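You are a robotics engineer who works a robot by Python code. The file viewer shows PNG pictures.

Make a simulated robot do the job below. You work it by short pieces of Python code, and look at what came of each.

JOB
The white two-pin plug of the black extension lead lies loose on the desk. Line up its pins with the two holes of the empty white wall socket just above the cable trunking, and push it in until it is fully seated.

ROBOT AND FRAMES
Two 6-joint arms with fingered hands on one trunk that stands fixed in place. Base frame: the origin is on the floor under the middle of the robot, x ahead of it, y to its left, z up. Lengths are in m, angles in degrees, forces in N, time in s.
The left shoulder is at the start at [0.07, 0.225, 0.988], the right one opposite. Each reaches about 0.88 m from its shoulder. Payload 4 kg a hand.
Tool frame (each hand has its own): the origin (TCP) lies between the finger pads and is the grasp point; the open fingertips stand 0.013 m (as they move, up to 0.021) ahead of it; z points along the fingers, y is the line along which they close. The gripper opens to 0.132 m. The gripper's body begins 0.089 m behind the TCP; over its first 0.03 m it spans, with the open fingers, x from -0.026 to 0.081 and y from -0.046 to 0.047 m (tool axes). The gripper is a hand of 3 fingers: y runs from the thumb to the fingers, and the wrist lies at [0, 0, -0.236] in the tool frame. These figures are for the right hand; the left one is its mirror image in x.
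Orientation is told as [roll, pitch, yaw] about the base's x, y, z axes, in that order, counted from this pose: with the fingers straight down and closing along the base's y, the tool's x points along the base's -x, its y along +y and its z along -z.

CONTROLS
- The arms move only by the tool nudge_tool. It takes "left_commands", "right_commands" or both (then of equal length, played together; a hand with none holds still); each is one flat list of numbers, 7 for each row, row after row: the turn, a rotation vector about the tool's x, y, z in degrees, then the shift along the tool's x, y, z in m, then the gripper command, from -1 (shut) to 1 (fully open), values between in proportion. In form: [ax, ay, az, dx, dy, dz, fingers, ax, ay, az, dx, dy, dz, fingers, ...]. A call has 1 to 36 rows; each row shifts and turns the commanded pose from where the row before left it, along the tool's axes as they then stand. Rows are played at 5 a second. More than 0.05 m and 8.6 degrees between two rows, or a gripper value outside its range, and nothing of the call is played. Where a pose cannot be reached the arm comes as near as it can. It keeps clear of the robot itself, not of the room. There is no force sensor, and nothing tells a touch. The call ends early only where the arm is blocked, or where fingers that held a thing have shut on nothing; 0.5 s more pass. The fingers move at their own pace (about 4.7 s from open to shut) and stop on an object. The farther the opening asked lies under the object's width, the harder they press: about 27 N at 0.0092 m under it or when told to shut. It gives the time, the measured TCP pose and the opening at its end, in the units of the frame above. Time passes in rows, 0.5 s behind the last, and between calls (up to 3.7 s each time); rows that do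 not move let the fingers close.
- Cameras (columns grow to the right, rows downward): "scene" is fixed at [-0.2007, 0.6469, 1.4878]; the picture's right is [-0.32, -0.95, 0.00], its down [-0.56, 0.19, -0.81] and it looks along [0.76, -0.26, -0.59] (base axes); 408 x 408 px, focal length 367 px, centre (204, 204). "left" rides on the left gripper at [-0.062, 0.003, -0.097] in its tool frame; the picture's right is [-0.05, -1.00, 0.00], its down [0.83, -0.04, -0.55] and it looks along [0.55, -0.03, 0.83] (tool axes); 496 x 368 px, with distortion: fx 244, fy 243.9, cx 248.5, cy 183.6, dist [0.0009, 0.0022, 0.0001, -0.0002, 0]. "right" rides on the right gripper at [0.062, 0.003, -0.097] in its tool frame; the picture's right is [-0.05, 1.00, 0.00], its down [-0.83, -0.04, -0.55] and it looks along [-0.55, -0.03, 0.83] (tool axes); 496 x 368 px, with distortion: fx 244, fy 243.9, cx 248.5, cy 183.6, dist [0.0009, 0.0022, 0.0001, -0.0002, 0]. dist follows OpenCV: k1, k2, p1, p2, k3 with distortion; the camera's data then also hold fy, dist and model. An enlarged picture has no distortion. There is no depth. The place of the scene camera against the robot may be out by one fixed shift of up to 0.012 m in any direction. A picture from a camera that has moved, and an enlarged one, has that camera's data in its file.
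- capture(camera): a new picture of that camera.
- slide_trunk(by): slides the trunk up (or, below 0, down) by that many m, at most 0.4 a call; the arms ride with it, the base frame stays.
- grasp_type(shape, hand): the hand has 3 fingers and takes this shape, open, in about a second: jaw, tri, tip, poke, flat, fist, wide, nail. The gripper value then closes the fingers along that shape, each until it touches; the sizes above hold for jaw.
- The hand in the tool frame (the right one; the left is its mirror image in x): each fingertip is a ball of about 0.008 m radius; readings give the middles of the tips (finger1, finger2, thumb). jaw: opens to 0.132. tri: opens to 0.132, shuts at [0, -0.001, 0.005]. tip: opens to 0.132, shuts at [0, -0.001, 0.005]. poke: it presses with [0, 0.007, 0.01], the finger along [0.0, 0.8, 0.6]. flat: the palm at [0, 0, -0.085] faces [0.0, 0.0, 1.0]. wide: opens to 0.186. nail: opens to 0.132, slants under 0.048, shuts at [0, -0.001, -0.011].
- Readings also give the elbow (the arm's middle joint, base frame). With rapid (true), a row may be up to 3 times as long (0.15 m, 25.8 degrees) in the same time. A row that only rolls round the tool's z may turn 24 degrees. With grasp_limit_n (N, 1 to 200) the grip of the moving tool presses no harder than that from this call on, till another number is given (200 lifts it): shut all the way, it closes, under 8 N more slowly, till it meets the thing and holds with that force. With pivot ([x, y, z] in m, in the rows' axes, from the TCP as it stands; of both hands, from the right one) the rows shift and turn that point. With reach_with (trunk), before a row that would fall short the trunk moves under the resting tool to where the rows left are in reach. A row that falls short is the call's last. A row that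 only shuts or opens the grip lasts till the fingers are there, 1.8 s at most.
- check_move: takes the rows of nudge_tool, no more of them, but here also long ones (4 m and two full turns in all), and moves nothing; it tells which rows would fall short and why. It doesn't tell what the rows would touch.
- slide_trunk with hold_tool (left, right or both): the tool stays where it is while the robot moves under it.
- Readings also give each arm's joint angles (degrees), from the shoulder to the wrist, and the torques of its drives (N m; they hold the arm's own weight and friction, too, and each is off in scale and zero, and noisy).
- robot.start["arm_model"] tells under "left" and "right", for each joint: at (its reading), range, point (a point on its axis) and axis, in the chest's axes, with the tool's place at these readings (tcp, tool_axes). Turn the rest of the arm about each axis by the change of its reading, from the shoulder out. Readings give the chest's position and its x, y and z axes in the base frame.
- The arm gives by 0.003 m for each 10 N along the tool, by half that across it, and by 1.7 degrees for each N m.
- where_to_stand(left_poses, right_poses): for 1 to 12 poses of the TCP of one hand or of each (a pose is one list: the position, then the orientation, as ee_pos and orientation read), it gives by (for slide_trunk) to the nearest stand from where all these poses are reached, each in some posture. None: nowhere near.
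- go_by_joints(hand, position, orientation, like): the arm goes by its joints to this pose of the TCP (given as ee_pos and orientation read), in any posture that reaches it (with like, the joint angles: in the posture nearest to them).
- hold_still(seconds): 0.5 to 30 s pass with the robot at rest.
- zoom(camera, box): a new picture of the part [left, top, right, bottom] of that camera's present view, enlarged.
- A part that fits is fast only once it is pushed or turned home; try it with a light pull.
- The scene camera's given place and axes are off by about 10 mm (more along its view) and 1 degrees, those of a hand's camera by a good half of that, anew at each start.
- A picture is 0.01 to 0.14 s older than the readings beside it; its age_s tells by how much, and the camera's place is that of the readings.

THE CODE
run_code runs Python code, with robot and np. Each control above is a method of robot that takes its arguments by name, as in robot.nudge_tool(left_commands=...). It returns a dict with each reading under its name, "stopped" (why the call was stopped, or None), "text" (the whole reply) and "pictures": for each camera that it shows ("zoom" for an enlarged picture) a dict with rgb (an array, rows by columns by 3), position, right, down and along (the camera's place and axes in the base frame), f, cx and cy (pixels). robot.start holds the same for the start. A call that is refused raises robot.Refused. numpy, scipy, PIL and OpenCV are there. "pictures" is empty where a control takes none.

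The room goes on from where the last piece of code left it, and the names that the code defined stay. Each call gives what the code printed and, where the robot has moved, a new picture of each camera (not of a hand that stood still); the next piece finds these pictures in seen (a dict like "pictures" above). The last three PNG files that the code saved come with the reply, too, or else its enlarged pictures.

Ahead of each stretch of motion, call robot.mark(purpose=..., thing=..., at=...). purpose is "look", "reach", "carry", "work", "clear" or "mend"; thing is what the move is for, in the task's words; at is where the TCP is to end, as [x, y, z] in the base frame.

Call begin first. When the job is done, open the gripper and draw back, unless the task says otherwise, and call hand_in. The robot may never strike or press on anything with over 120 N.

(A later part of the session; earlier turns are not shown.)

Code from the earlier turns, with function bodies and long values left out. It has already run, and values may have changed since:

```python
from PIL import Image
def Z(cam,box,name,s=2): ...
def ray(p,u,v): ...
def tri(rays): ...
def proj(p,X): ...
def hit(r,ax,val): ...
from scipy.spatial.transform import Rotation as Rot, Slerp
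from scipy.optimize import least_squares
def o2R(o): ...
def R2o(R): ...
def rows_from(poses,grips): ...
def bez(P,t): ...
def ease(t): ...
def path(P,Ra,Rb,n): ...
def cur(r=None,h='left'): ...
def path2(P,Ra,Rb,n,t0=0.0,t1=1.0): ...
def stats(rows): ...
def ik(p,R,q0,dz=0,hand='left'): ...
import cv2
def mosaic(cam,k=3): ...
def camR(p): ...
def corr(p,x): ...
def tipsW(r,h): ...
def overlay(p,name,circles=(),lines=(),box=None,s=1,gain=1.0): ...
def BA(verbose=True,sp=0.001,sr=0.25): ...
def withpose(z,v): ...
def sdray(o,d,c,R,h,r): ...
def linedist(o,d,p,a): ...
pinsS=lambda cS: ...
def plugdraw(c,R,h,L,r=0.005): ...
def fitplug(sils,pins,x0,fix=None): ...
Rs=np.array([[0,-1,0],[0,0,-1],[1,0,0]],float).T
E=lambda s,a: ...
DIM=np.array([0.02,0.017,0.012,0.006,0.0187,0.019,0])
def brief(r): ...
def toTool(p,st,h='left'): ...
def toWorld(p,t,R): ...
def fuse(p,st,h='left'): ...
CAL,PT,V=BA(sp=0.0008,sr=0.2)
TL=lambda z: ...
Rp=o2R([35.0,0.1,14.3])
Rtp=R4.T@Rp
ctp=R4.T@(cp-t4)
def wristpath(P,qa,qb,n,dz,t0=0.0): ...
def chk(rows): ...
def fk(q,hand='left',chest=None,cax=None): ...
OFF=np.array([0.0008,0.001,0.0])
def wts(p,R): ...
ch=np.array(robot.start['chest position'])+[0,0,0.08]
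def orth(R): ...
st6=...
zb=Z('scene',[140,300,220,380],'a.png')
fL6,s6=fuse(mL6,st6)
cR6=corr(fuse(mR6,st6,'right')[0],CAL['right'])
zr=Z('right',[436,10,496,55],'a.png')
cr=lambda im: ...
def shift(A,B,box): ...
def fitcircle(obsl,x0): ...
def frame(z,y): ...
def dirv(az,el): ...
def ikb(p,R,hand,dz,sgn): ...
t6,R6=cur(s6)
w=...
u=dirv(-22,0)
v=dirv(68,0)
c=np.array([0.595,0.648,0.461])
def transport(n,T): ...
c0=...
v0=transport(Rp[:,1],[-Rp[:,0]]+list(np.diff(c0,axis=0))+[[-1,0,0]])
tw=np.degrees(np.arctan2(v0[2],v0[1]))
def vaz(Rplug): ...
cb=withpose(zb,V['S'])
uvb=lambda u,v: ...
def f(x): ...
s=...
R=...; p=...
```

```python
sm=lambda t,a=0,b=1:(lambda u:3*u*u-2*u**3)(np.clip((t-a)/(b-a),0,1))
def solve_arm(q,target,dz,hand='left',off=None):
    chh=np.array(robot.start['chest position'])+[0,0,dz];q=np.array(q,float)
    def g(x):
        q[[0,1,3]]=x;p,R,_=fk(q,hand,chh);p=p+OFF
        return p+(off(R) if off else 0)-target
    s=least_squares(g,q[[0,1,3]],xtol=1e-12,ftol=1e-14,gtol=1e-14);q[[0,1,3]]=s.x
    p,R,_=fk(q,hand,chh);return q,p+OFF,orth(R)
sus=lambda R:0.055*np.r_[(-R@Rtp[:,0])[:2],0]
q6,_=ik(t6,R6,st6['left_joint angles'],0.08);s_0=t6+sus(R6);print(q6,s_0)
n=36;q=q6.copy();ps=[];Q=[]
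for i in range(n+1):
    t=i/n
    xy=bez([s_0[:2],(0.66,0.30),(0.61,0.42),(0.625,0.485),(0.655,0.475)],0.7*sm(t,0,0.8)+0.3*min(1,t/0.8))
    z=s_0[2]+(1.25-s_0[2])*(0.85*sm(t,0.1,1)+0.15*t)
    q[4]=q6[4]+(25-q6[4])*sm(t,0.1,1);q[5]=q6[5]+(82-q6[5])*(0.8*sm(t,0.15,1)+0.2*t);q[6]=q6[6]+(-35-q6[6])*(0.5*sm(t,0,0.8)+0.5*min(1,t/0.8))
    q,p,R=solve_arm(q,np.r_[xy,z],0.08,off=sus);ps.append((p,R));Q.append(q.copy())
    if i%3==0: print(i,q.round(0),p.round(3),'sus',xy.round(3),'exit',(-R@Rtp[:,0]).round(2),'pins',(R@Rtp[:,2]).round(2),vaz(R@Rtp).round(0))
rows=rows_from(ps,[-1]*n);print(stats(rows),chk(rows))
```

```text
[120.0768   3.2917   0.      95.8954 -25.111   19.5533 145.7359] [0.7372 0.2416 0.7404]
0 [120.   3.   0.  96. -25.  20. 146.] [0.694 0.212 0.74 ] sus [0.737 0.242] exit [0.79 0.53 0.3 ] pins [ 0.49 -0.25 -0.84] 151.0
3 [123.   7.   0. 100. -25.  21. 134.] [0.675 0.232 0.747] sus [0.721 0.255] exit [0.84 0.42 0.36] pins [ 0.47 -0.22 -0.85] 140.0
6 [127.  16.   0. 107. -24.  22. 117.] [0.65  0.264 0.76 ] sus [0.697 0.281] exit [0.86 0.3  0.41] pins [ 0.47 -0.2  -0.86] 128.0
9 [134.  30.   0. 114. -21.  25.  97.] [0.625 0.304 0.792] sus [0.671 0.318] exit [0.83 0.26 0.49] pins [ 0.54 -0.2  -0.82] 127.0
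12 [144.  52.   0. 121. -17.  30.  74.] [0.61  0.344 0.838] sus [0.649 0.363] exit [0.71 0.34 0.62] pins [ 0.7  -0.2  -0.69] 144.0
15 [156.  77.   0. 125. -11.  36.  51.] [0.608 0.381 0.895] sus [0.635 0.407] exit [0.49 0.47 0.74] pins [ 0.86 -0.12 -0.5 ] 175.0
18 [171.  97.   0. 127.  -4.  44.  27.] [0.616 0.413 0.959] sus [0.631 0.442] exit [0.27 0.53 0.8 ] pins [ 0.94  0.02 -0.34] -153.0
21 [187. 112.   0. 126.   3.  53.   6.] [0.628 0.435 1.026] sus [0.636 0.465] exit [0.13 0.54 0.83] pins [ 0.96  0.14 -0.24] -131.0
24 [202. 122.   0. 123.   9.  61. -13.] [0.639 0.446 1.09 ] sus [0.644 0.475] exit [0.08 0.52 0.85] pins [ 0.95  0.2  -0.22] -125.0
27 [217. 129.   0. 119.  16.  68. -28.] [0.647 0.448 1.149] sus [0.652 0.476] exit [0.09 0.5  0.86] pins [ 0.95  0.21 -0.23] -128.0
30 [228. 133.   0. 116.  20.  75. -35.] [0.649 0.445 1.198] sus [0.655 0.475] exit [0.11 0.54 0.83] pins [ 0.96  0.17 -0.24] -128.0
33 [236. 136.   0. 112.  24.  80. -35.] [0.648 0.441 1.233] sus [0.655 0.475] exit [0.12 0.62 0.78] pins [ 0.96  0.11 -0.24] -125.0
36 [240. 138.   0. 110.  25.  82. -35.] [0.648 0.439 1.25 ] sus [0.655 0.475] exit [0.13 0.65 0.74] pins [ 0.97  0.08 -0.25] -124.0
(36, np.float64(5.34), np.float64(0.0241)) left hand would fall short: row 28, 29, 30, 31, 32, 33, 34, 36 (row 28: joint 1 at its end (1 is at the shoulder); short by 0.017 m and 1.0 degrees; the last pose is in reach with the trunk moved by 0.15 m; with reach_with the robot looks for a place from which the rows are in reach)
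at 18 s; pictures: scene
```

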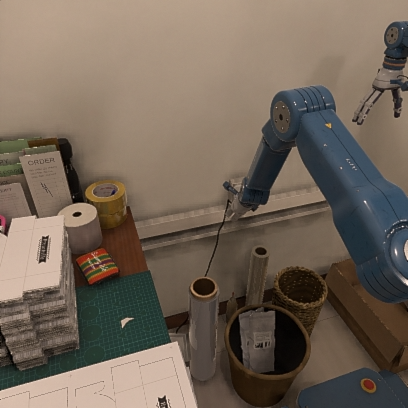

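```python
def aer(az,el,ro): return frame(dirv(az,el),[0,0,1])@E('z',-ro)
def R2aer(R):
    z=R[:,2];az=np.degrees(np.arctan2(z[1],z[0]));el=np.degrees(np.arcsin(z[2]));M=frame(z,[0,0,1]).T@R
    return np.array([az,el,-np.degrees(np.arctan2(M[1,0],M[0,0]))])
a0=R2aer(R6);print(a0)
q=q6.copy();ps=[];Q=[]
for i in range(n+1):
    t=i/n;w=0.7*sm(t,0,0.8)+0.3*min(1,t/0.8)
    xy=bez([s_0[:2],(0.66,0.30),(0.61,0.42),(0.625,0.485),(0.655,0.475)],w)
    z=s_0[2]+(1.25-s_0[2])*(0.85*sm(t,0.1,1)+0.15*t)
    R=aer(a0[0]+(52-a0[0])*(0.7*sm(t,0,0.6)+0.3*min(1,t/0.6)),a0[1]+(22-a0[1])*(0.8*sm(t,0.1,1)+0.2*t),a0[2]+(10-a0[2])*(0.5*sm(t,0,0.75)+0.5*min(1,t/0.75)))
    p=np.r_[xy,z]-sus(R);q,e=ik(p,R,q,0.08);ps.append((p,R));Q.append(q)
    if i%3==0: print(i,q.round(0),p.round(3),'sus',xy.round(3),'exit',(-R@Rtp[:,0]).round(2),'pins',(R@Rtp[:,2]).round(2),vaz(R@Rtp).round(0))
rows=rows_from(ps,[-1]*n);print(stats(rows),chk(rows))
```

```text
[-11.2382 -48.0968 133.5689]
0 [120.   3.   0.  96. -25.  20. 146.] [0.694 0.212 0.74 ] sus [0.737 0.242] exit [0.79 0.53 0.3 ] pins [ 0.49 -0.25 -0.84] 151.0
3 [122.   4.   0. 101. -13.  23. 128.] [0.678 0.229 0.747] sus [0.721 0.255] exit [0.79 0.47 0.38] pins [ 0.51 -0.18 -0.84] 144.0
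6 [126.   6.   0. 109.   1.  29. 107.] [0.654 0.259 0.76 ] sus [0.697 0.281] exit [0.78 0.4  0.48] pins [ 0.54 -0.06 -0.84] 134.0
9 [131.  10.   0. 117.  14.  38.  85.] [0.63  0.302 0.792] sus [0.671 0.318] exit [0.75 0.3  0.59] pins [ 0.59  0.12 -0.8 ] 117.0
12 [137.  15.   0. 123.  24.  48.  62.] [0.609 0.354 0.838] sus [0.649 0.363] exit [0.72 0.16 0.67] pins [ 0.6   0.33 -0.73] 91.0
15 [143.  21.   0. 126.  33.  58.  39.] [0.595 0.407 0.895] sus [0.635 0.407] exit [ 0.73 -0.    0.68] pins [ 0.57  0.55 -0.61] 55.0
18 [149.  23.   0. 125.  39.  67.  17.] [0.589 0.451 0.959] sus [0.631 0.442] exit [ 0.78 -0.16  0.61] pins [ 0.5   0.74 -0.45] 22.0
21 [153.  24.   0. 122.  42.  74.  -3.] [0.59  0.48  1.026] sus [0.636 0.465] exit [ 0.84 -0.28  0.47] pins [ 0.44  0.86 -0.26] -3.0
24 [157.  27.   0. 120.  37.  79. -20.] [0.596 0.496 1.09 ] sus [0.644 0.475] exit [ 0.86 -0.39  0.32] pins [ 0.43  0.9  -0.07] -21.0
27 [160.  27.   0. 118.  33.  81. -32.] [0.604 0.5   1.149] sus [0.652 0.476] exit [ 0.88 -0.43  0.2 ] pins [0.42 0.9  0.1 ] -33.0
30 [162.  26.   0. 115.  30.  83. -34.] [0.608 0.5   1.198] sus [0.655 0.475] exit [ 0.86 -0.45  0.22] pins [0.41 0.89 0.21] -41.0
33 [163.  26.   0. 113.  27.  84. -36.] [0.608 0.501 1.233] sus [0.655 0.475] exit [ 0.85 -0.47  0.24] pins [0.4  0.87 0.29] -47.0
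36 [163.  27.   0. 112.  25.  84. -36.] [0.609 0.501 1.25 ] sus [0.655 0.475] exit [ 0.84 -0.48  0.24] pins [0.39 0.86 0.33] -51.0
(36, np.float64(5.98), np.float64(0.0266)) every row is in reach
at 18 s; pictures: scene
```

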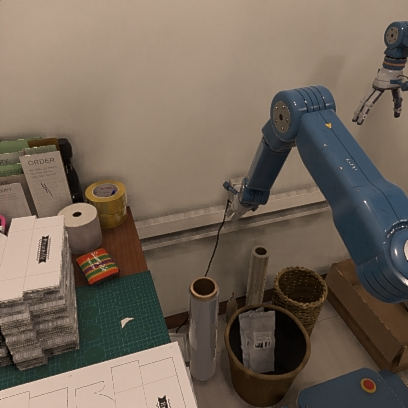

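```python
q=q6.copy();ps=[];Q=[]
for i in range(n+1):
    t=i/n;w=0.7*sm(t,0,0.8)+0.3*min(1,t/0.8)
    xy=bez([s_0[:2],(0.66,0.30),(0.61,0.42),(0.625,0.485),(0.655,0.475)],w)
    z=s_0[2]+(1.25-s_0[2])*(0.85*sm(t,0.1,1)+0.15*t)
    R=aer(a0[0]+(52-a0[0])*(0.7*sm(t,0,0.62)+0.3*min(1,t/0.62)),a0[1]+(22-a0[1])*(0.9*sm(t,0.2,1)+0.1*t),a0[2]+(3-a0[2])*(0.4*sm(t,0,0.58)+0.6*min(1,t/0.58)))
    p=np.r_[xy,z]-sus(R);q,e=ik(p,R,q,0.08);ps.append((p,R));Q.append(q)
Q=np.array(Q);print(Q.min(0).round(),Q.max(0).round(),max((-R@Rtp[:,0])[2] for _,R in ps))
rows=rows_from(ps,[-1]*n);c=chk(rows);print(stats(rows),c)
if 'every row' in c and stats(rows)[1]<8.6:
    robot.mark(purpose='mend',thing='block of the extension lead, pulled off its shelf',at=[float(v) for v in ps[-1][0]])
    last=robot.nudge_tool(left_commands=rows);brief(last);st7=last
    ims=[robot.zoom(camera='scene',box=[120,210,230,320])['pictures']['zoom']['rgb'] for k in range(6)]
    Image.fromarray(np.vstack([np.hstack(ims[:3]),np.hstack(ims[3:])])).save('a.png')
```

```text
[120.   3.   0.  96. -25.  20. -43.] [164.  34.   0. 125.  44.  85. 146.] 0.5081704698864257
(36, np.float64(6.29), np.float64(0.0265)) every row is in reach
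stopped None
clock 26.4
left_ee_pos [0.603, 0.4977, 1.2499]
left_orientation [112.3, -3.1, -39.2]
left_gripper_width 0.0299
left_fingertips [[-0.0122, 0.0224, 0.0051], [0.012, 0.0222, 0.005], [-0.0002, -0.0214, 0.0023]]
left_joint angles [163.9, 26.4, 0.0, 113.3, 24.7, 85.5, -42.7]
left_joint torques [10.01, -8.71, 1.42, -8.08, -1.64, 1.54, -0.04]
at 28 s; pictures: scene, left, a.png
```

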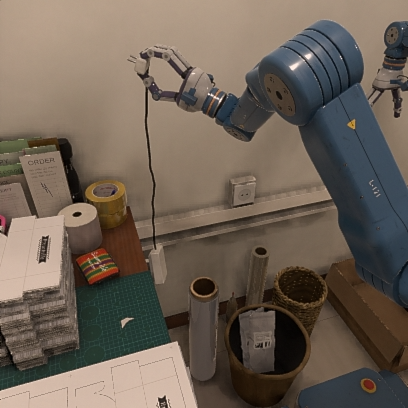

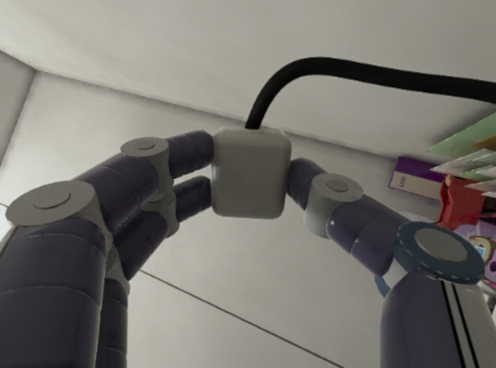

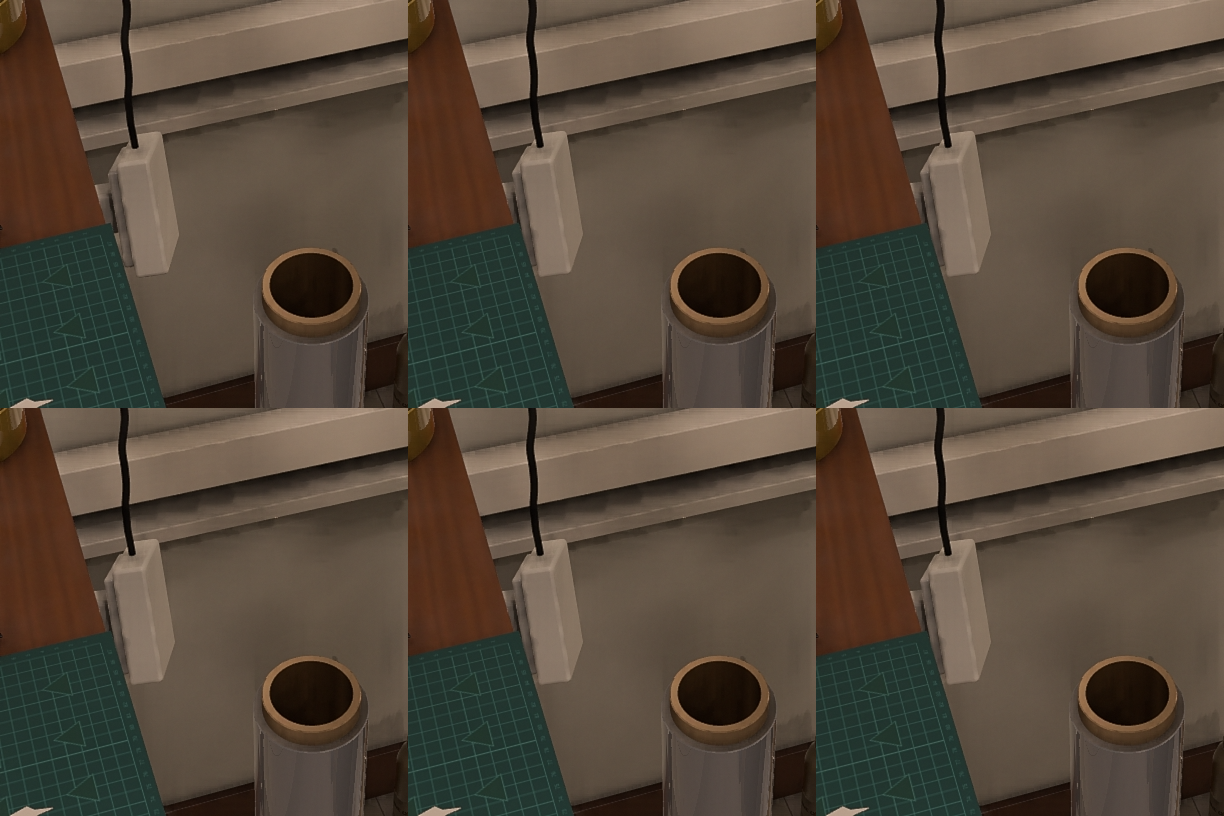

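```python
zb7=Z('scene',[125,230,193,298],'a.png');zp7=Z('scene',[115,35,195,115],'b.png');zL7=Z('left',[166,110,332,234],'c.png')
fL7,s7=fuse(zL7,st7);t7,R7=cur(s7)
overlay(TL(zL7),'c.png',lines=plugdraw(ctp,Rtp,DIM[:3],DIM[4],DIM[3]),s=2,gain=1.5)
overlay(withpose(zp7,V['S']),'b.png',lines=plugdraw(t7+R7@ctp,R7@Rtp,DIM[:3],DIM[4],DIM[3]),s=2,gain=1.2)
```

```text
at 28 s; pictures: a.png, c.png, b.png
```

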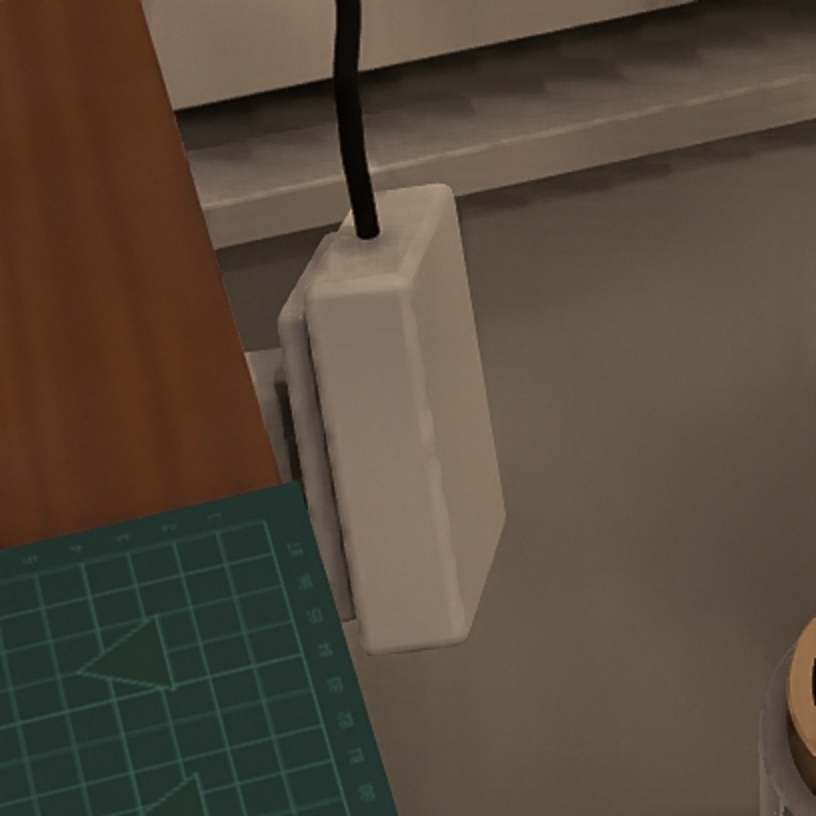

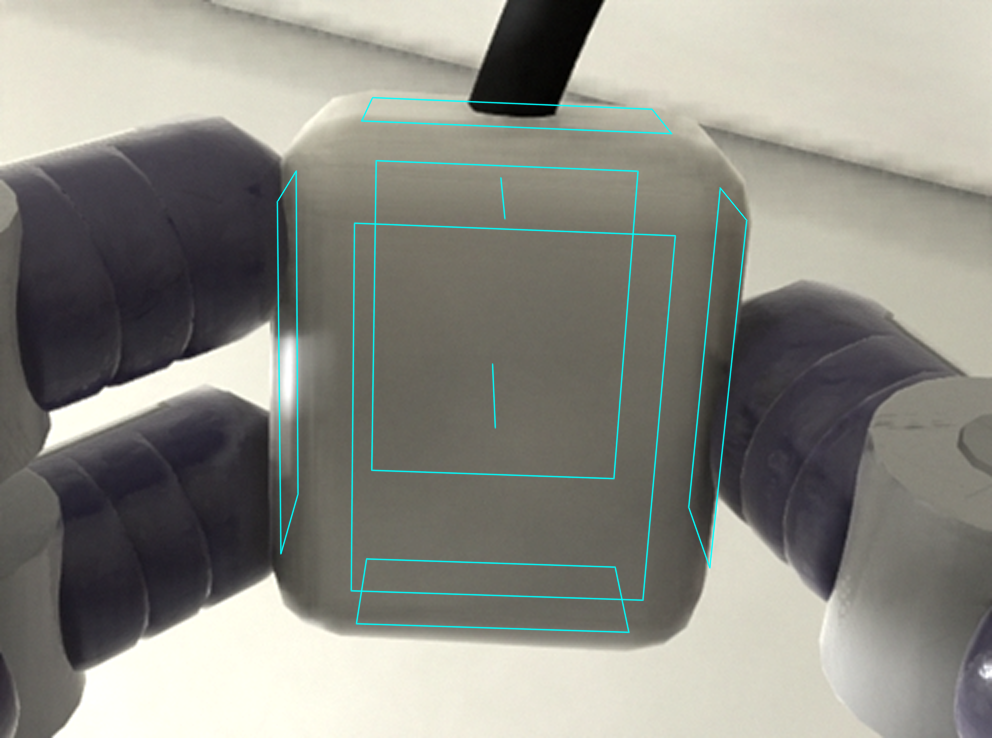

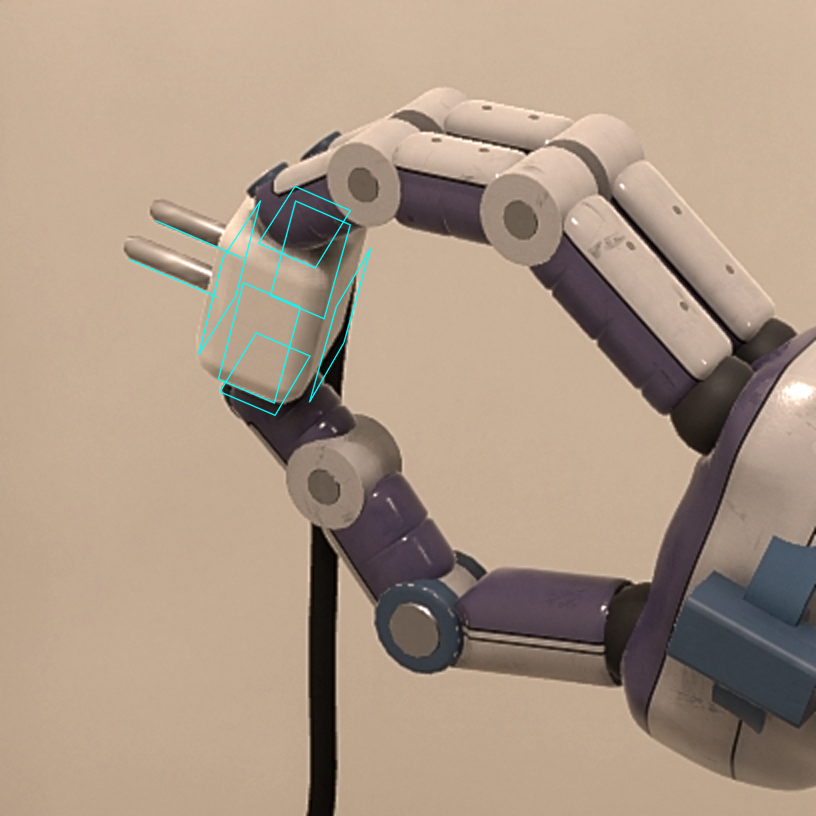

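```python
cb7=withpose(zb7,V['S'])
def f(x):
    R=Rot.from_rotvec(x[3:6]).as_matrix();c=x[:3];a,b,h=x[6:9]
    pts=[((a,0,x[9]),(368,236)),((a,-b,h),(304,289)),((a,-b,-h),(406,281)),((a,b,-h),(451,182)),((a,b,h),(356,192)),((-a,-b,h),(362,657)),((-a,-b,-h),(467,644)),((-a,b,-h),(507,517))]
    r=np.concatenate([proj(cb7,c+R@p)-np.array(uv)/2 for p,uv in pts])
    return np.r_[r,(c[0]-0.65)/0.002]
s=least_squares(f,np.r_[0.65,0.47,0.6,Rot.from_matrix(np.array([[0,0,1],[1,0,0],[0,1,0.]]).T).as_rotvec(),0.055,0.055,0.015,0],x_scale=0.01)
print(s.x,s.fun.round(1));Rb7=Rot.from_rotvec(s.x[3:6]).as_matrix();print('u,v,w',Rb7.T);xb7=s.x
print('cord top',tri([ray(withpose(zp7,V['S']),324,560),ray(corr(fuse(seen['left'],st7)[0],CAL['left']),430,82)]))
Image.fromarray(np.clip(cv2.resize(ims[0][110:290,60:200],None,fx=5,fy=5,interpolation=cv2.INTER_CUBIC)*1.7,0,255).astype(np.uint8)).save('a.png')
```

```text
[ 0.65    0.4975  0.6114 -1.6679 -0.7152 -0.9893  0.0495  0.048   0.0135
  0.0034] [-0.  -0.2 -0.5  1.7  0.4 -1.1  0.5 -0.9  0.1  0.4  0.6 -0.2 -0.6 -0.3
 -0.5  0.6 -0. ]
u,v,w [[ 0.4851 -0.0088  0.8744]
 [ 0.8331 -0.2993 -0.4652]
 [ 0.2658  0.9541 -0.1379]]
cord top (array([0.5904, 0.4411, 1.1433]), [np.float64(0.07247828468745521), np.float64(0.07247828468745557)])
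at 28 s; pictures: a.png
```

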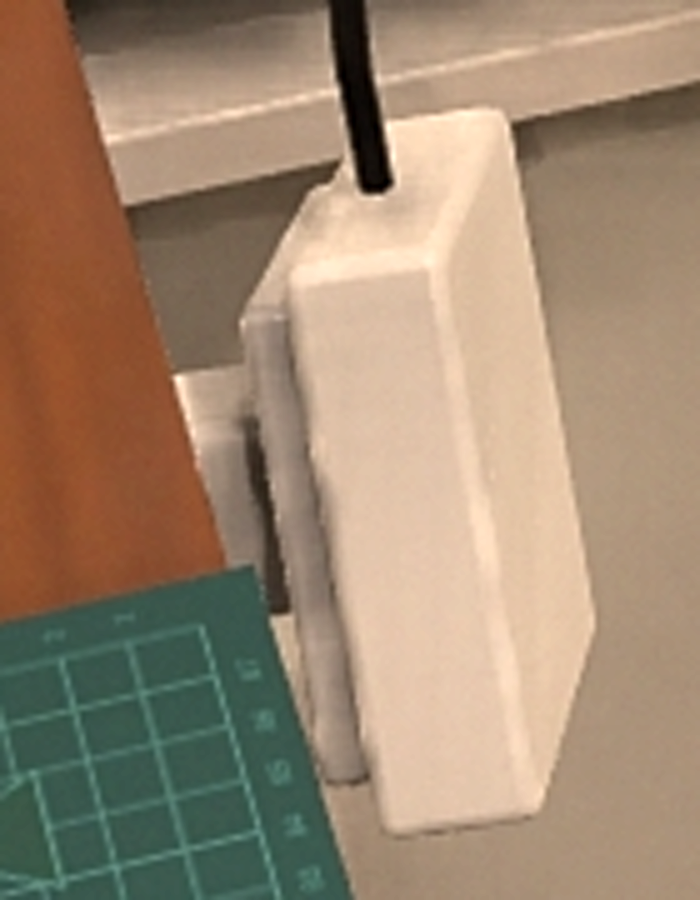

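```python
L7=robot.capture(camera='left')['pictures']['left'];cL7=corr(fuse(L7,st7)[0],CAL['left'])
zc=Z('scene',[80,40,230,190],'a.png');S7=robot.capture(camera='scene')['pictures']['scene'];cS7=withpose(S7,V['S'])
g=S7['rgb'].astype(float).sum(2)
cs_=[]
for v in range(92,246,2):
    row=g[v,138:165];k=row.argmin();wv=np.clip(np.median(row)-row[max(0,k-2):k+3],0,None);cs_.append((138+max(0,k-2)+(wv*np.arange(len(wv))).sum()/wv.sum()+.5,v+.5))
cs_=[tuple(np.array([115,35])+np.array(uv)*80/816) for uv in [(350,300),(335,360),(325,520)]]+cs_
dense=np.vstack([np.linspace(a,b,10) for a,b in zip(np.array(cs_[:-1]),np.array(cs_[1:]))])
for uv in [(325,66),(380,76),(430,84),(490,92)]:
    rs=[tri([ray(cL7,*uv),ray(cS7,*w)]) for w in dense];k=np.argmin([r[1][0] for r in rs]);print(uv,dense[k],rs[k])
print(np.array([hit(ray(cS7,*uv),0,0.66) for uv in cs_[::8]]))
```

```text
(325, 66) [148.4967  67.6797] (array([0.6517, 0.4832, 1.2307]), [np.float64(0.00011050103320173058), np.float64(0.00011050103320165532)])
(380, 76) [147.4074  77.2658] (array([0.6535, 0.487 , 1.2099]), [np.float64(0.0007252088299267409), np.float64(0.0007252088299265149)])
(430, 84) [146.9717  84.2375] (array([0.6551, 0.4891, 1.193 ]), [np.float64(0.00014358035933253208), np.float64(0.00014358035933252175)])
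(490, 92) [146.7898  91.7756] (array([0.6568, 0.4905, 1.1744]), [np.float64(0.00035980062556501875), np.float64(0.00035980062556497413)])
[[0.66   0.4793 1.2352]
 [0.66   0.4926 1.1479]
 [0.66   0.4974 1.1079]
 [0.66   0.4977 1.0651]
 [0.66   0.4964 1.0196]
 [0.66   0.4973 0.9717]
 [0.66   0.4903 0.9193]
 [0.66   0.4971 0.8664]
 [0.66   0.4995 0.8091]
 [0.66   0.5025 0.7481]]
at 28 s; pictures: a.png
```

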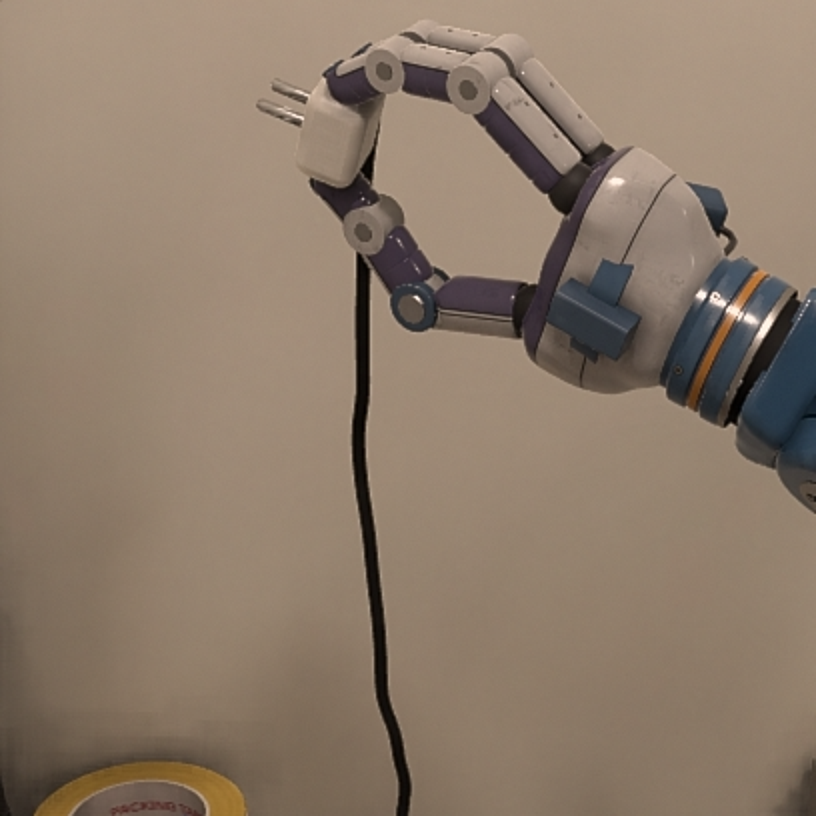

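```python
a7=R2aer(R7);o7=np.array([0.66,0.496,t7[2]])-t7;print(a7,o7)
tt=np.linspace(0,5.2,521);vel=np.gradient(sm(tt,0,5.2-1.57));vel=np.convolve(vel,np.ones(157)/157)[:521];prof=np.cumsum(vel);prof=(prof-prof[0])/(prof[-1]-prof[0])
n=26;q=np.array(st7['left_joint angles']);psL=[]
tr7,Rr7=cur(st7,'right');qr=np.array(st7['right_joint angles'])
Rrg=frame(dirv(65,-32),dirv(-25,0));prg=np.array([0.604,0.026,0.62]);prr=prg-0.11*Rrg[:,2]
psR=path2([tr7,[0.60,-0.22,0.86],prr-0.1*Rrg[:,2],prr],Rr7,Rrg,n)
for i in range(n+1):
    w=prof[i*20]
    S_=bez([(0.66,0.496,t7[2]),(0.70,0.36,1.28),(0.62,0.06,1.255)],w)
    a=a7+(np.array([-45,33,3])-a7)*w;R=aer(*a);p=S_-E('z',a[0]-a7[0])@o7
    q,e=ik(p,R,q,0.08);psL.append((p,R));qr,e=ik(*psR[i],qr,0.08,'right')
    if i%2==0: print(i,q.round(0),p.round(3),vaz(R@Rtp).round(0),'|',qr.round(0),psR[i][0].round(3))
rowsL=rows_from(psL,[-1]*n);rowsR=rows_from(psR,np.linspace(1,0.3,n));print(stats(rowsL),stats(rowsR))
print(robot.check_move(left_commands=rowsL,right_commands=rowsR)['text'])
```

```text
[52.1054 22.2929  3.3318] [ 0.0573 -0.0007  0.    ]
0 [164.  26.   0. 113.  25.  86. -43.] [0.603 0.497 1.249] -50.0 | [135.   0.   0.  51.   0. -83. -90.] [ 0.662 -0.225  1.019]
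2 [164.  26.   0. 113.  25.  85. -43.] [0.603 0.496 1.25 ] -50.0 | [135.   1.   0.  55.   2. -80. -86.] [ 0.653 -0.224  0.997]
4 [165.  27.   0. 114.  23.  85. -42.] [0.605 0.493 1.251] -52.0 | [135.   3.   0.  61.   5. -77. -82.] [ 0.642 -0.221  0.968]
6 [166.  30.   0. 116.  18.  83. -42.] [0.608 0.483 1.254] -57.0 | [134.   4.   0.  66.   9. -73. -77.] [ 0.628 -0.215  0.935]
8 [169.  34.   0. 118.   9.  79. -41.] [0.615 0.465 1.258] -67.0 | [133.   6.   0.  72.  13. -67. -73.] [ 0.613 -0.206  0.899]
10 [172.  39.   0. 120.  -3.  72. -38.] [0.622 0.434 1.262] -80.0 | [131.   8.   0.  78.  19. -62. -69.] [ 0.597 -0.193  0.862]
12 [173.  43.   0. 121. -17.  65. -30.] [0.63  0.389 1.265] -96.0 | [129.  10.   0.  84.  27. -56. -68.] [ 0.583 -0.178  0.826]
14 [172.  41.   0. 121. -31.  63. -15.] [0.635 0.331 1.266] -113.0 | [126.  12.   0.  88.  38. -51. -68.] [ 0.571 -0.159  0.792]
16 [167.  33.   0. 119. -41.  68.   2.] [0.636 0.266 1.265] -129.0 | [122.  12.   0.  92.  51. -48. -71.] [ 0.562 -0.14   0.762]
18 [162.  23.   0. 117. -45.  76.  15.] [0.635 0.204 1.261] -142.0 | [118.  11.   0.  95.  65. -46. -76.] [ 0.557 -0.12   0.736]
20 [159.  15.   0. 115. -45.  83.  23.] [0.632 0.157 1.258] -151.0 | [114.  10.   0.  96.  79. -48. -80.] [ 0.555 -0.101  0.715]
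22 [157.  10.   0. 114. -44.  87.  27.] [0.629 0.13  1.256] -157.0 | [110.   7.   0.  97.  91. -50. -82.] [ 0.557 -0.084  0.698]
24 [156.   8.   0. 113. -44.  88.  28.] [0.628 0.118 1.255] -159.0 | [107.   5.   0.  97. 101. -53. -83.] [ 0.56  -0.069  0.686]
26 [156.   8.   0. 113. -44.  89.  29.] [0.628 0.117 1.255] -159.0 | [105.   3.   0.  97. 108. -55. -82.] [ 0.565 -0.059  0.678]
(26, np.float64(7.53), np.float64(0.0328)) (26, np.float64(5.94), np.float64(0.021))
every row is in reach
left fingertips at the last pose, as now bent (base frame): [[0.616, 0.116, 1.277], [0.634, 0.133, 1.276], [0.639, 0.107, 1.238]]
right fingertips at the last pose, as now bent (base frame): [[0.637, -0.08, 0.687], [0.632, -0.092, 0.666], [0.499, -0.024, 0.675]]
at 28 s; pictures: scene
```

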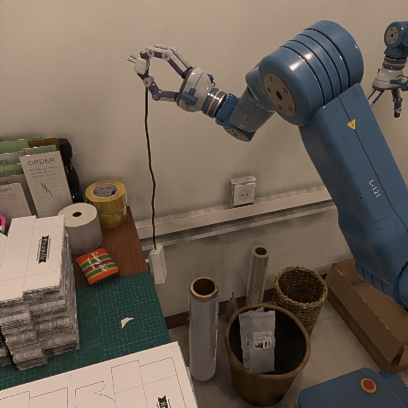

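```python
q=np.array(st7['left_joint angles']);psL=[];Q=[]
for i in range(n+1):
    w=prof[i*20]
    S_=bez([(0.66,0.496,t7[2]),(0.70,0.36,1.28),(0.62,0.06,1.255)],w)
    a=a7+(np.array([-45,33,3])-a7)*w+[0,32*w*(1-w),0];R=aer(*a);p=S_-E('z',a[0]-a7[0])@o7
    q,e=ik(p,R,q,0.08);psL.append((p,R));Q.append(q)
print(np.max(Q,0).round())
rowsL=rows_from(psL,[-1]*n);c=robot.check_move(left_commands=rowsL,right_commands=rowsR)['text'];print(stats(rowsL),c[:40])
def briefR(r):
    for k in ['right_ee_pos','right_orientation','right_gripper_width','right_fingertips','right_joint angles','right_joint torques']: print(k,r[k])
if 'every row' in c:
    robot.mark(purpose='mend',thing='block of the extension lead',at=[float(v) for v in prg])
    last=robot.nudge_tool(left_commands=rowsL,right_commands=rowsR);brief(last);briefR(last);st8=last
```

```text
[167.  41.   0. 119.  25.  89.  29.]
(26, np.float64(7.55), np.float64(0.0328)) every row is in reach
left fingertips at
stopped None
clock 33.8
left_ee_pos [0.6307, 0.117, 1.2536]
left_orientation [123.0, -2.7, -136.5]
left_gripper_width 0.0301
left_fingertips [[-0.0122, 0.0224, 0.0051], [0.012, 0.0222, 0.005], [-0.0001, -0.0228, 0.0025]]
left_joint angles [155.6, 8.2, 0.0, 112.9, -43.7, 88.6, 28.7]
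left_joint torques [11.25, -2.73, 1.01, -7.82, 0.9, 1.63, -0.06]
right_ee_pos [0.5656, -0.0594, 0.6774]
right_orientation [1.0, 58.1, -114.0]
right_gripper_width 0.0858
right_fingertips [[0.012, 0.0507, 0.0051], [-0.012, 0.0511, 0.0056], [-0.0008, -0.0522, 0.0041]]
right_joint angles [104.7, 2.9, 0.0, 96.4, 108.0, -55.0, -82.8]
right_joint torques [16.97, 0.42, 0.29, -0.92, 0.04, -0.83, -0.02]
at 34 s; pictures: scene, right, left
```

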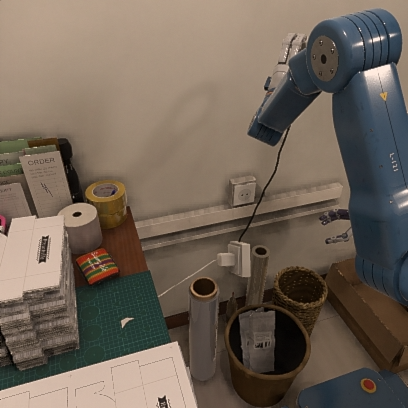

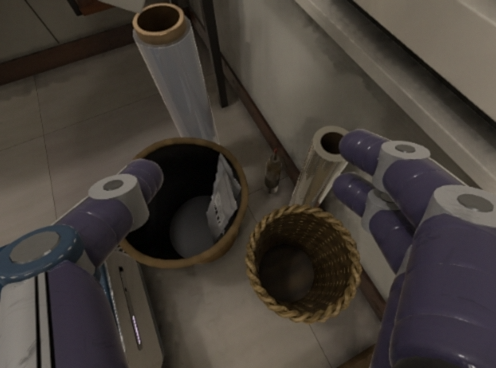

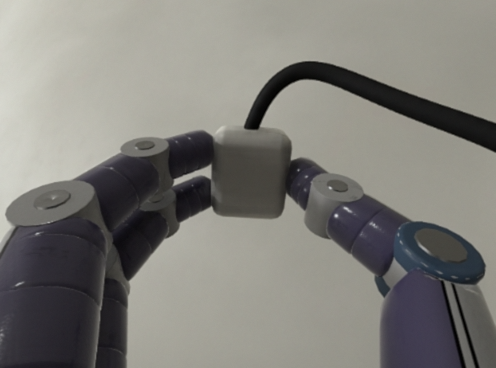

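```python
mS8=mosaic('scene',4);Image.fromarray(mS8['rgb']).save('a.png')
zb8=Z('scene',[198,222,266,290],'b.png');zr8=Z('right',[20,0,240,163],'c.png')
```

```text
at 35 s; pictures: a.png, b.png, c.png
```

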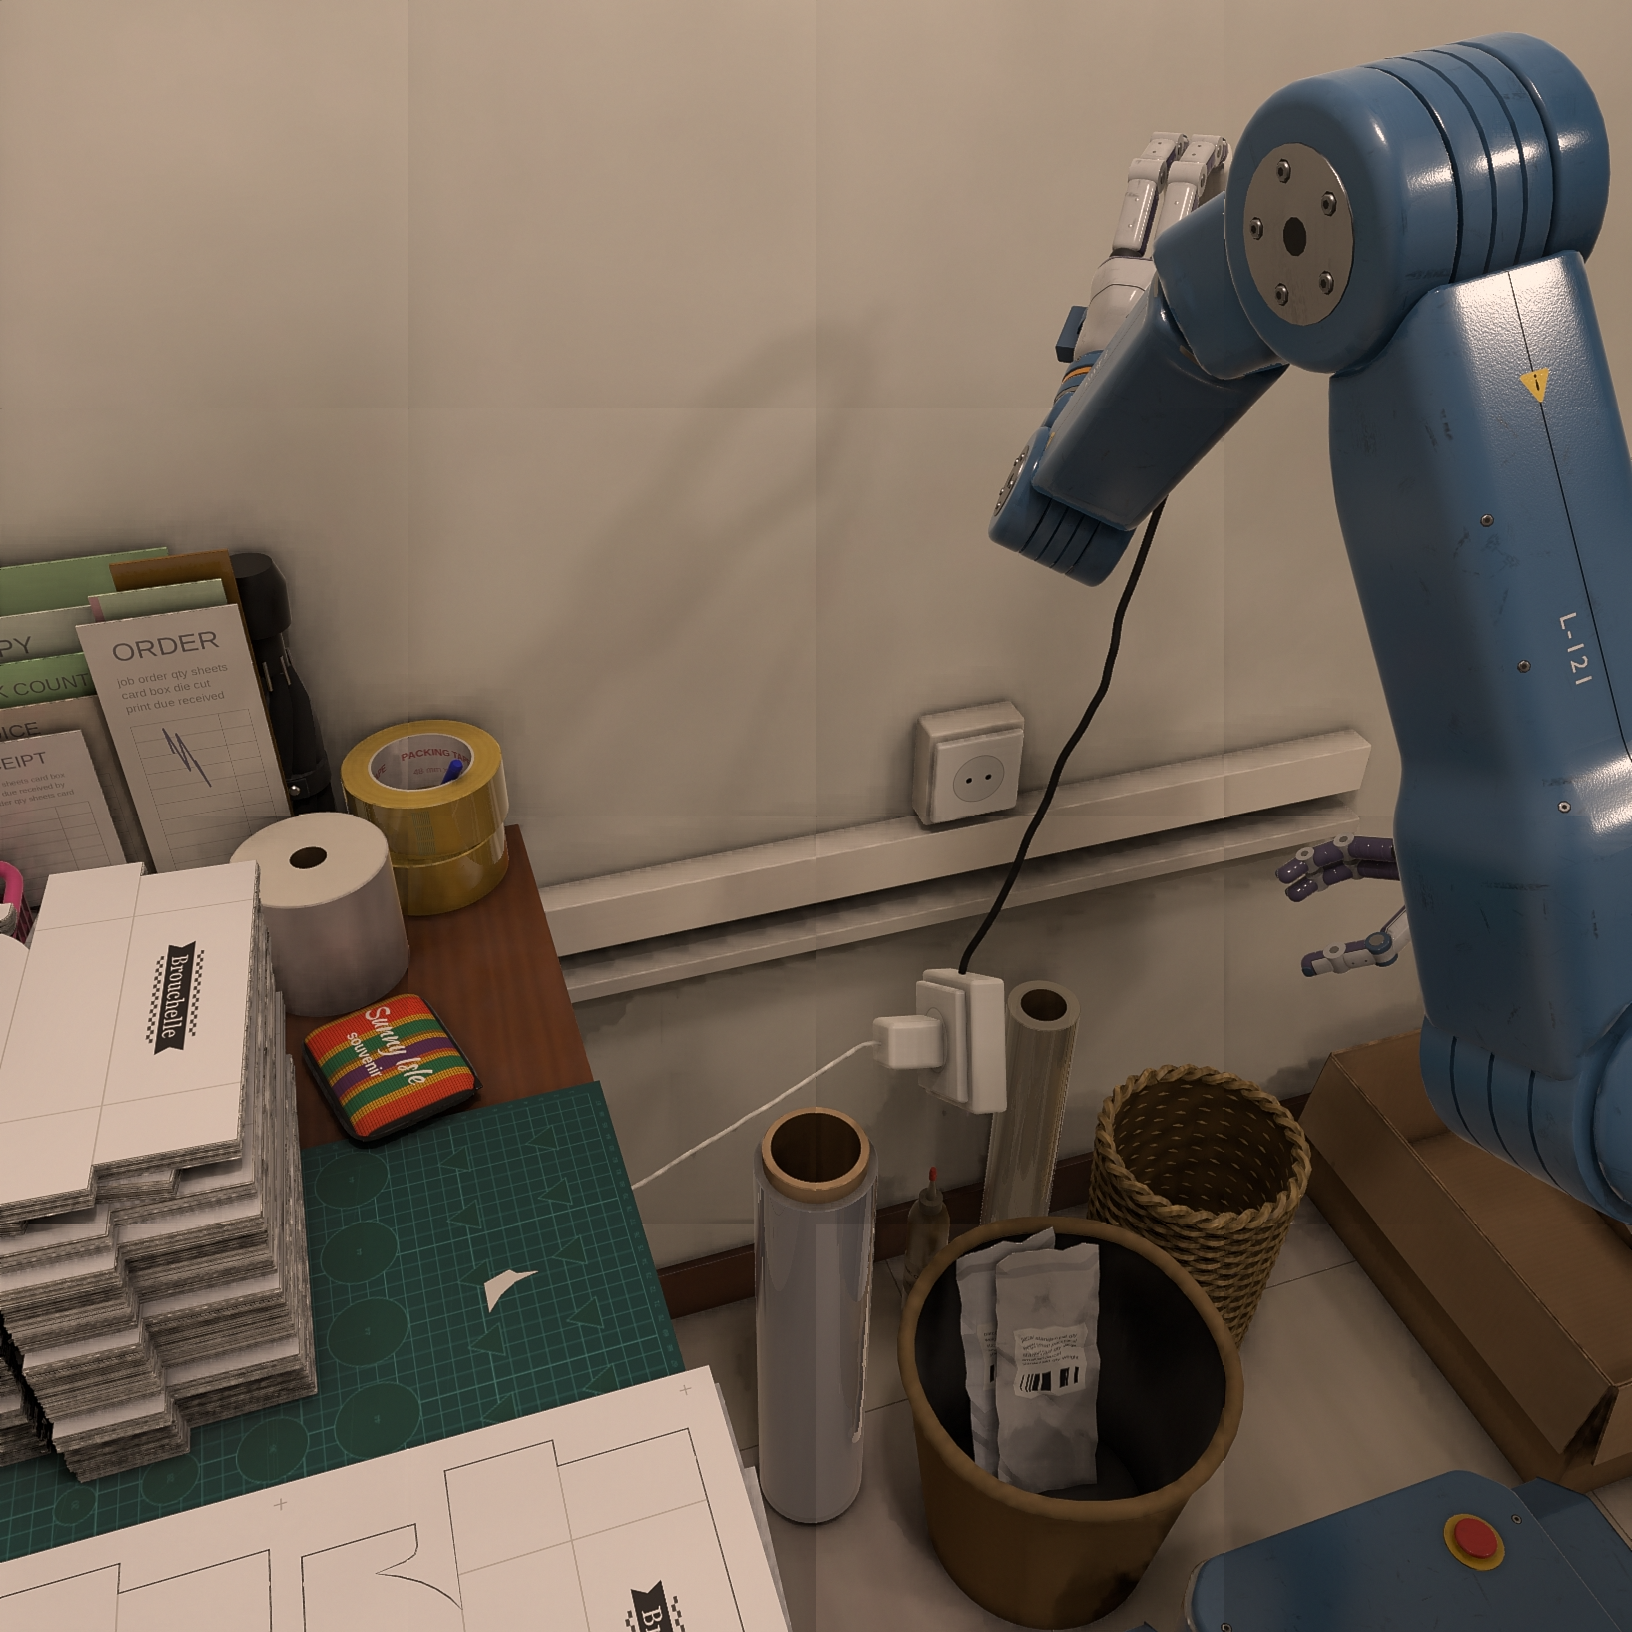

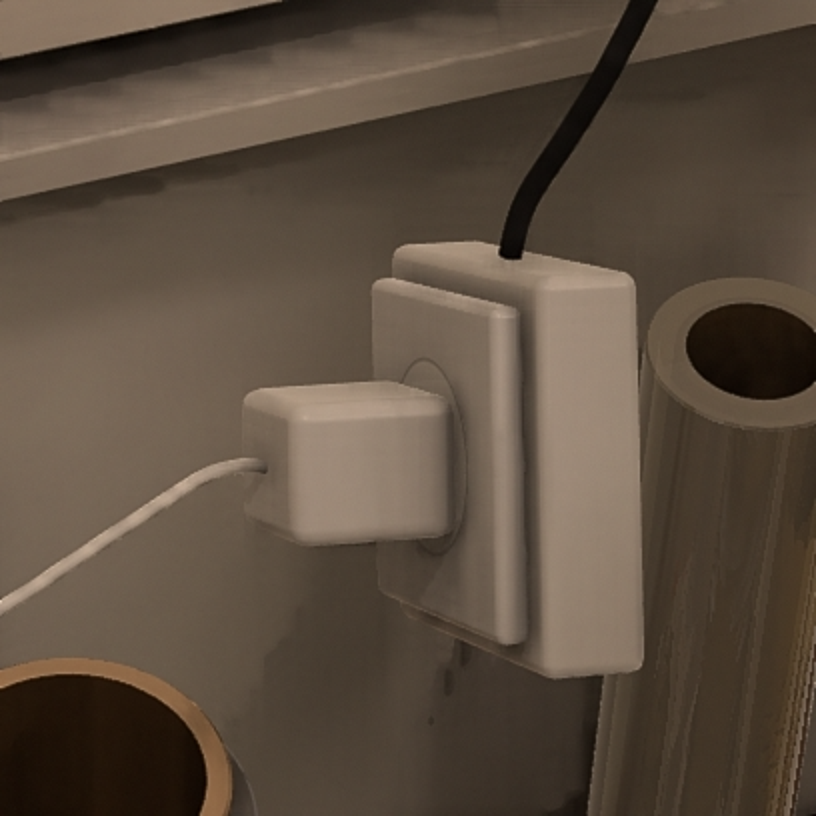

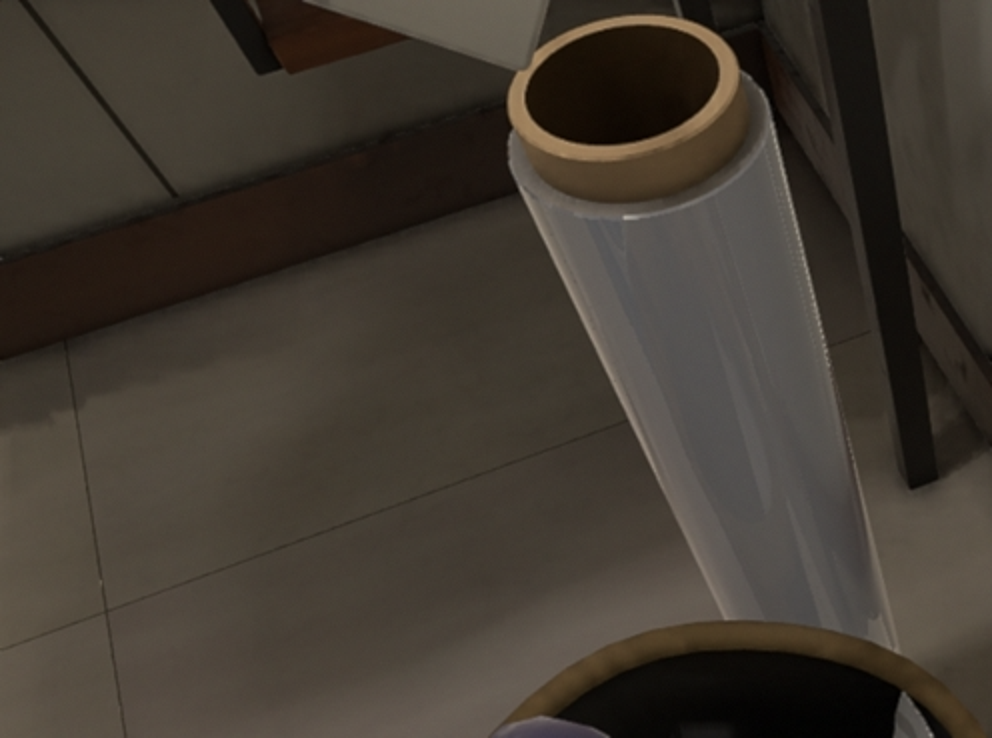

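```python
cb8=withpose(zb8,V['S']);fR8,s8=fuse(zr8,st8,'right');cr8=corr(fR8,CAL['right'])
def f(x):
    R=Rot.from_rotvec(x[3:6]).as_matrix();c=x[:3];a,b,h=x[6:9];pa,ph,ca,cb_,chh=x[10:15]
    pts=[((a,0,x[9]),(511,256)),((a,-b,h),(541,283)),((a,-b,-h),(638,275)),((a,b,-h),(480,239)),((a,b,h),(390,247)),((-a,-b,h),(553,681)),((-a,-b,-h),(645,670)),
     ((pa,-pa,h+ph),(497,309)),((pa,pa,h+ph),(370,280)),((-pa,-pa,h+ph),(502,647)),((-pa,pa,h+ph),(377,591)),((pa,-pa,h),(520,307)),((0,0,h+ph),(430,455))]
    r=np.concatenate([proj(cb8,c+R@p)-np.array(uv)/2 for p,uv in pts])
    pts=[((ca,-cb_,h+ph+chh),(293,412)),((ca,cb_,h+ph+chh),(240,389)),((-ca,-cb_,h+ph+chh),(297,549)),((ca,-cb_,h+ph),(450,400)),((-ca,-cb_,h+ph),(454,537))]
    r2=np.concatenate([proj(cb8,c+R@p)-np.array(uv)/2 for p,uv in pts])*0.3
    e=proj(cr8,c+R@[-a+.001,b-.001,-h+.001])-np.array([526,69])/2
    return np.r_[r,r2,e,linedist(*ray(cr8,315/2,2),c+R@[-a,0,-h],R[:,1])/0.001]
s=least_squares(f,np.r_[0.62,0.27,0.6,xb7[3:],0.04,0.007,0.017,0.017,0.045],x_scale=0.01)
print(s.x,s.fun.round(1));Rb8=Rot.from_rotvec(s.x[3:6]).as_matrix();print('u,v,w',Rb8.T);xb8=s.x
for x in (0.55,0.58,0.61): print(x,[hit(ray(V['S'],*uv),0,x).round(3) for uv in [(876,1043),(800,1085),(720,1132),(632,1189)]])
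tr8,Rr8=cur(s8,'right')
for j2 in (-23,-25,-27,-29,-31,-34):
    p,R,_=fk([80,j2,0,50,90,-70,-60],'right',ch);print(j2,(p+OFF).round(3),robot.check_move(right_commands=rows_from([(tr8,Rr8),(p+OFF,orth(R))],[1]))['text'].split('\n')[0][:130])
```

```text
[ 0.5431  0.2606  0.6614 -1.3349 -0.6243 -0.8268  0.0492  0.0508  0.0131
 -0.001   0.0417  0.009   0.0174  0.0172  0.0449] [ 0.1  1.7 -0.6 -0.9 -0.4  0.1 -0.7  0.4 -1.  -0.9 -1.5 -0.5  1.2  0.6
 -2.2  0.4 -0.  -1.  -0.4 -0.4  0.4  0.3  3.   0.4  1.6  0.3 -0.3 -0.7
  0.7  0.3 -0.4 -0.4  1.1 -0.6  1.  -0.5  0.  -0.2  0.4]
u,v,w [[ 0.5795 -0.1593  0.7993]
 [ 0.8124  0.034  -0.5822]
 [ 0.0656  0.9866  0.1491]]
0.55 [array([0.55 , 0.33 , 0.671]), array([0.55 , 0.391, 0.645]), array([0.55 , 0.455, 0.615]), array([0.55 , 0.527, 0.575])]
0.58 [array([0.58 , 0.318, 0.638]), array([0.58 , 0.381, 0.611]), array([0.58 , 0.448, 0.579]), array([0.58 , 0.522, 0.538])]
0.61 [array([0.61 , 0.305, 0.605]), array([0.61 , 0.371, 0.577]), array([0.61 , 0.44 , 0.544]), array([0.61 , 0.517, 0.501])]
-23 [0.488 0.214 0.667] every row is in reach
-25 [0.473 0.23  0.67 ] every row is in reach
-27 [0.457 0.246 0.673] right hand would fall short: row 1 (row 1: joint 2 at its end (1 is at the shoulder); short by 0.037 m and 5.0 degrees; no clear p
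-29 [0.44  0.261 0.676] right hand would fall short: row 1 (row 1: joint 2 at its end (1 is at the shoulder); short by 0.068 m and 9.0 degrees; no clear p
-31 [0.423 0.275 0.68 ] right hand would fall short: row 1 (row 1: joint 2 at its end (1 is at the shoulder); short by 0.097 m and 13.0 degrees; no clear 
-34 [0.397 0.295 0.685] right hand would fall short: row 1 (row 1: joint 2 at its end (1 is at the shoulder); short by 0.136 m and 18.0 degrees; no clear
at 35 s; pictures: scene
```

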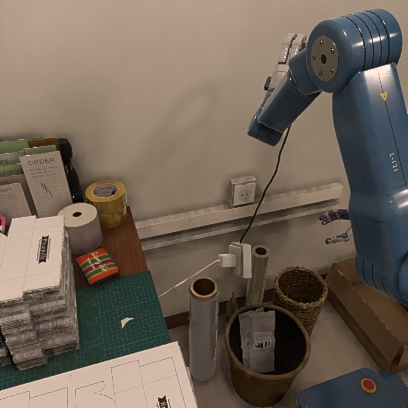

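```python
L8=robot.capture(camera='left')['pictures']['left'];fL8,s8=fuse(L8,s8);cL8=corr(fL8,CAL['left']);t8,R8=cur(s8)
o,d1=ray(V['S'],1160,505);_,d2=ray(V['S'],985,925);nrm=np.cross(d1,d2)
def hitplane(r,o,n): return r[0]+r[1]*((o-r[0])@n)/(r[1]@n)
print([hitplane(ray(cL8,*uv),o,nrm).round(3) for uv in [(310,70),(380,94),(440,120),(494,140)]])
for x in (0.45,0.48,0.51): print(x,[hit(ray(V['S'],*uv),0,x).round(3) for uv in [(720,1132),(632,1189)]])
print('white cable on desk',[hit(ray(V['L0'],u/2,v/2),2,0.756).round(3) for u,v in [(118,52),(140,245)]])
Image.fromarray(np.clip(cv2.resize(mS8['rgb'][1000:1240,600:920],None,fx=4,fy=4,interpolation=cv2.INTER_CUBIC)*1.5,0,255).astype(np.uint8)).save('a.png')
z_=robot.zoom(camera='right',box=[50,0,210,60])['pictures']['zoom'];Image.fromarray(np.clip(cv2.resize(z_['rgb'],None,fx=2.5,fy=2.5,interpolation=cv2.INTER_CUBIC)*2.5,0,255).astype(np.uint8)).save('b.png')
```

```text
[array([0.572, 0.101, 1.227]), array([0.588, 0.092, 1.214]), array([0.595, 0.09 , 1.2  ]), array([0.61 , 0.083, 1.184])]
0.45 [array([0.45 , 0.48 , 0.732]), array([0.45 , 0.542, 0.698])]
0.48 [array([0.48 , 0.473, 0.697]), array([0.48 , 0.537, 0.661])]
0.51 [array([0.51 , 0.465, 0.662]), array([0.51 , 0.533, 0.624])]
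white cable on desk [array([0.327, 0.974, 0.756]), array([0.234, 0.998, 0.756])]
at 35 s; pictures: a.png, b.png
```

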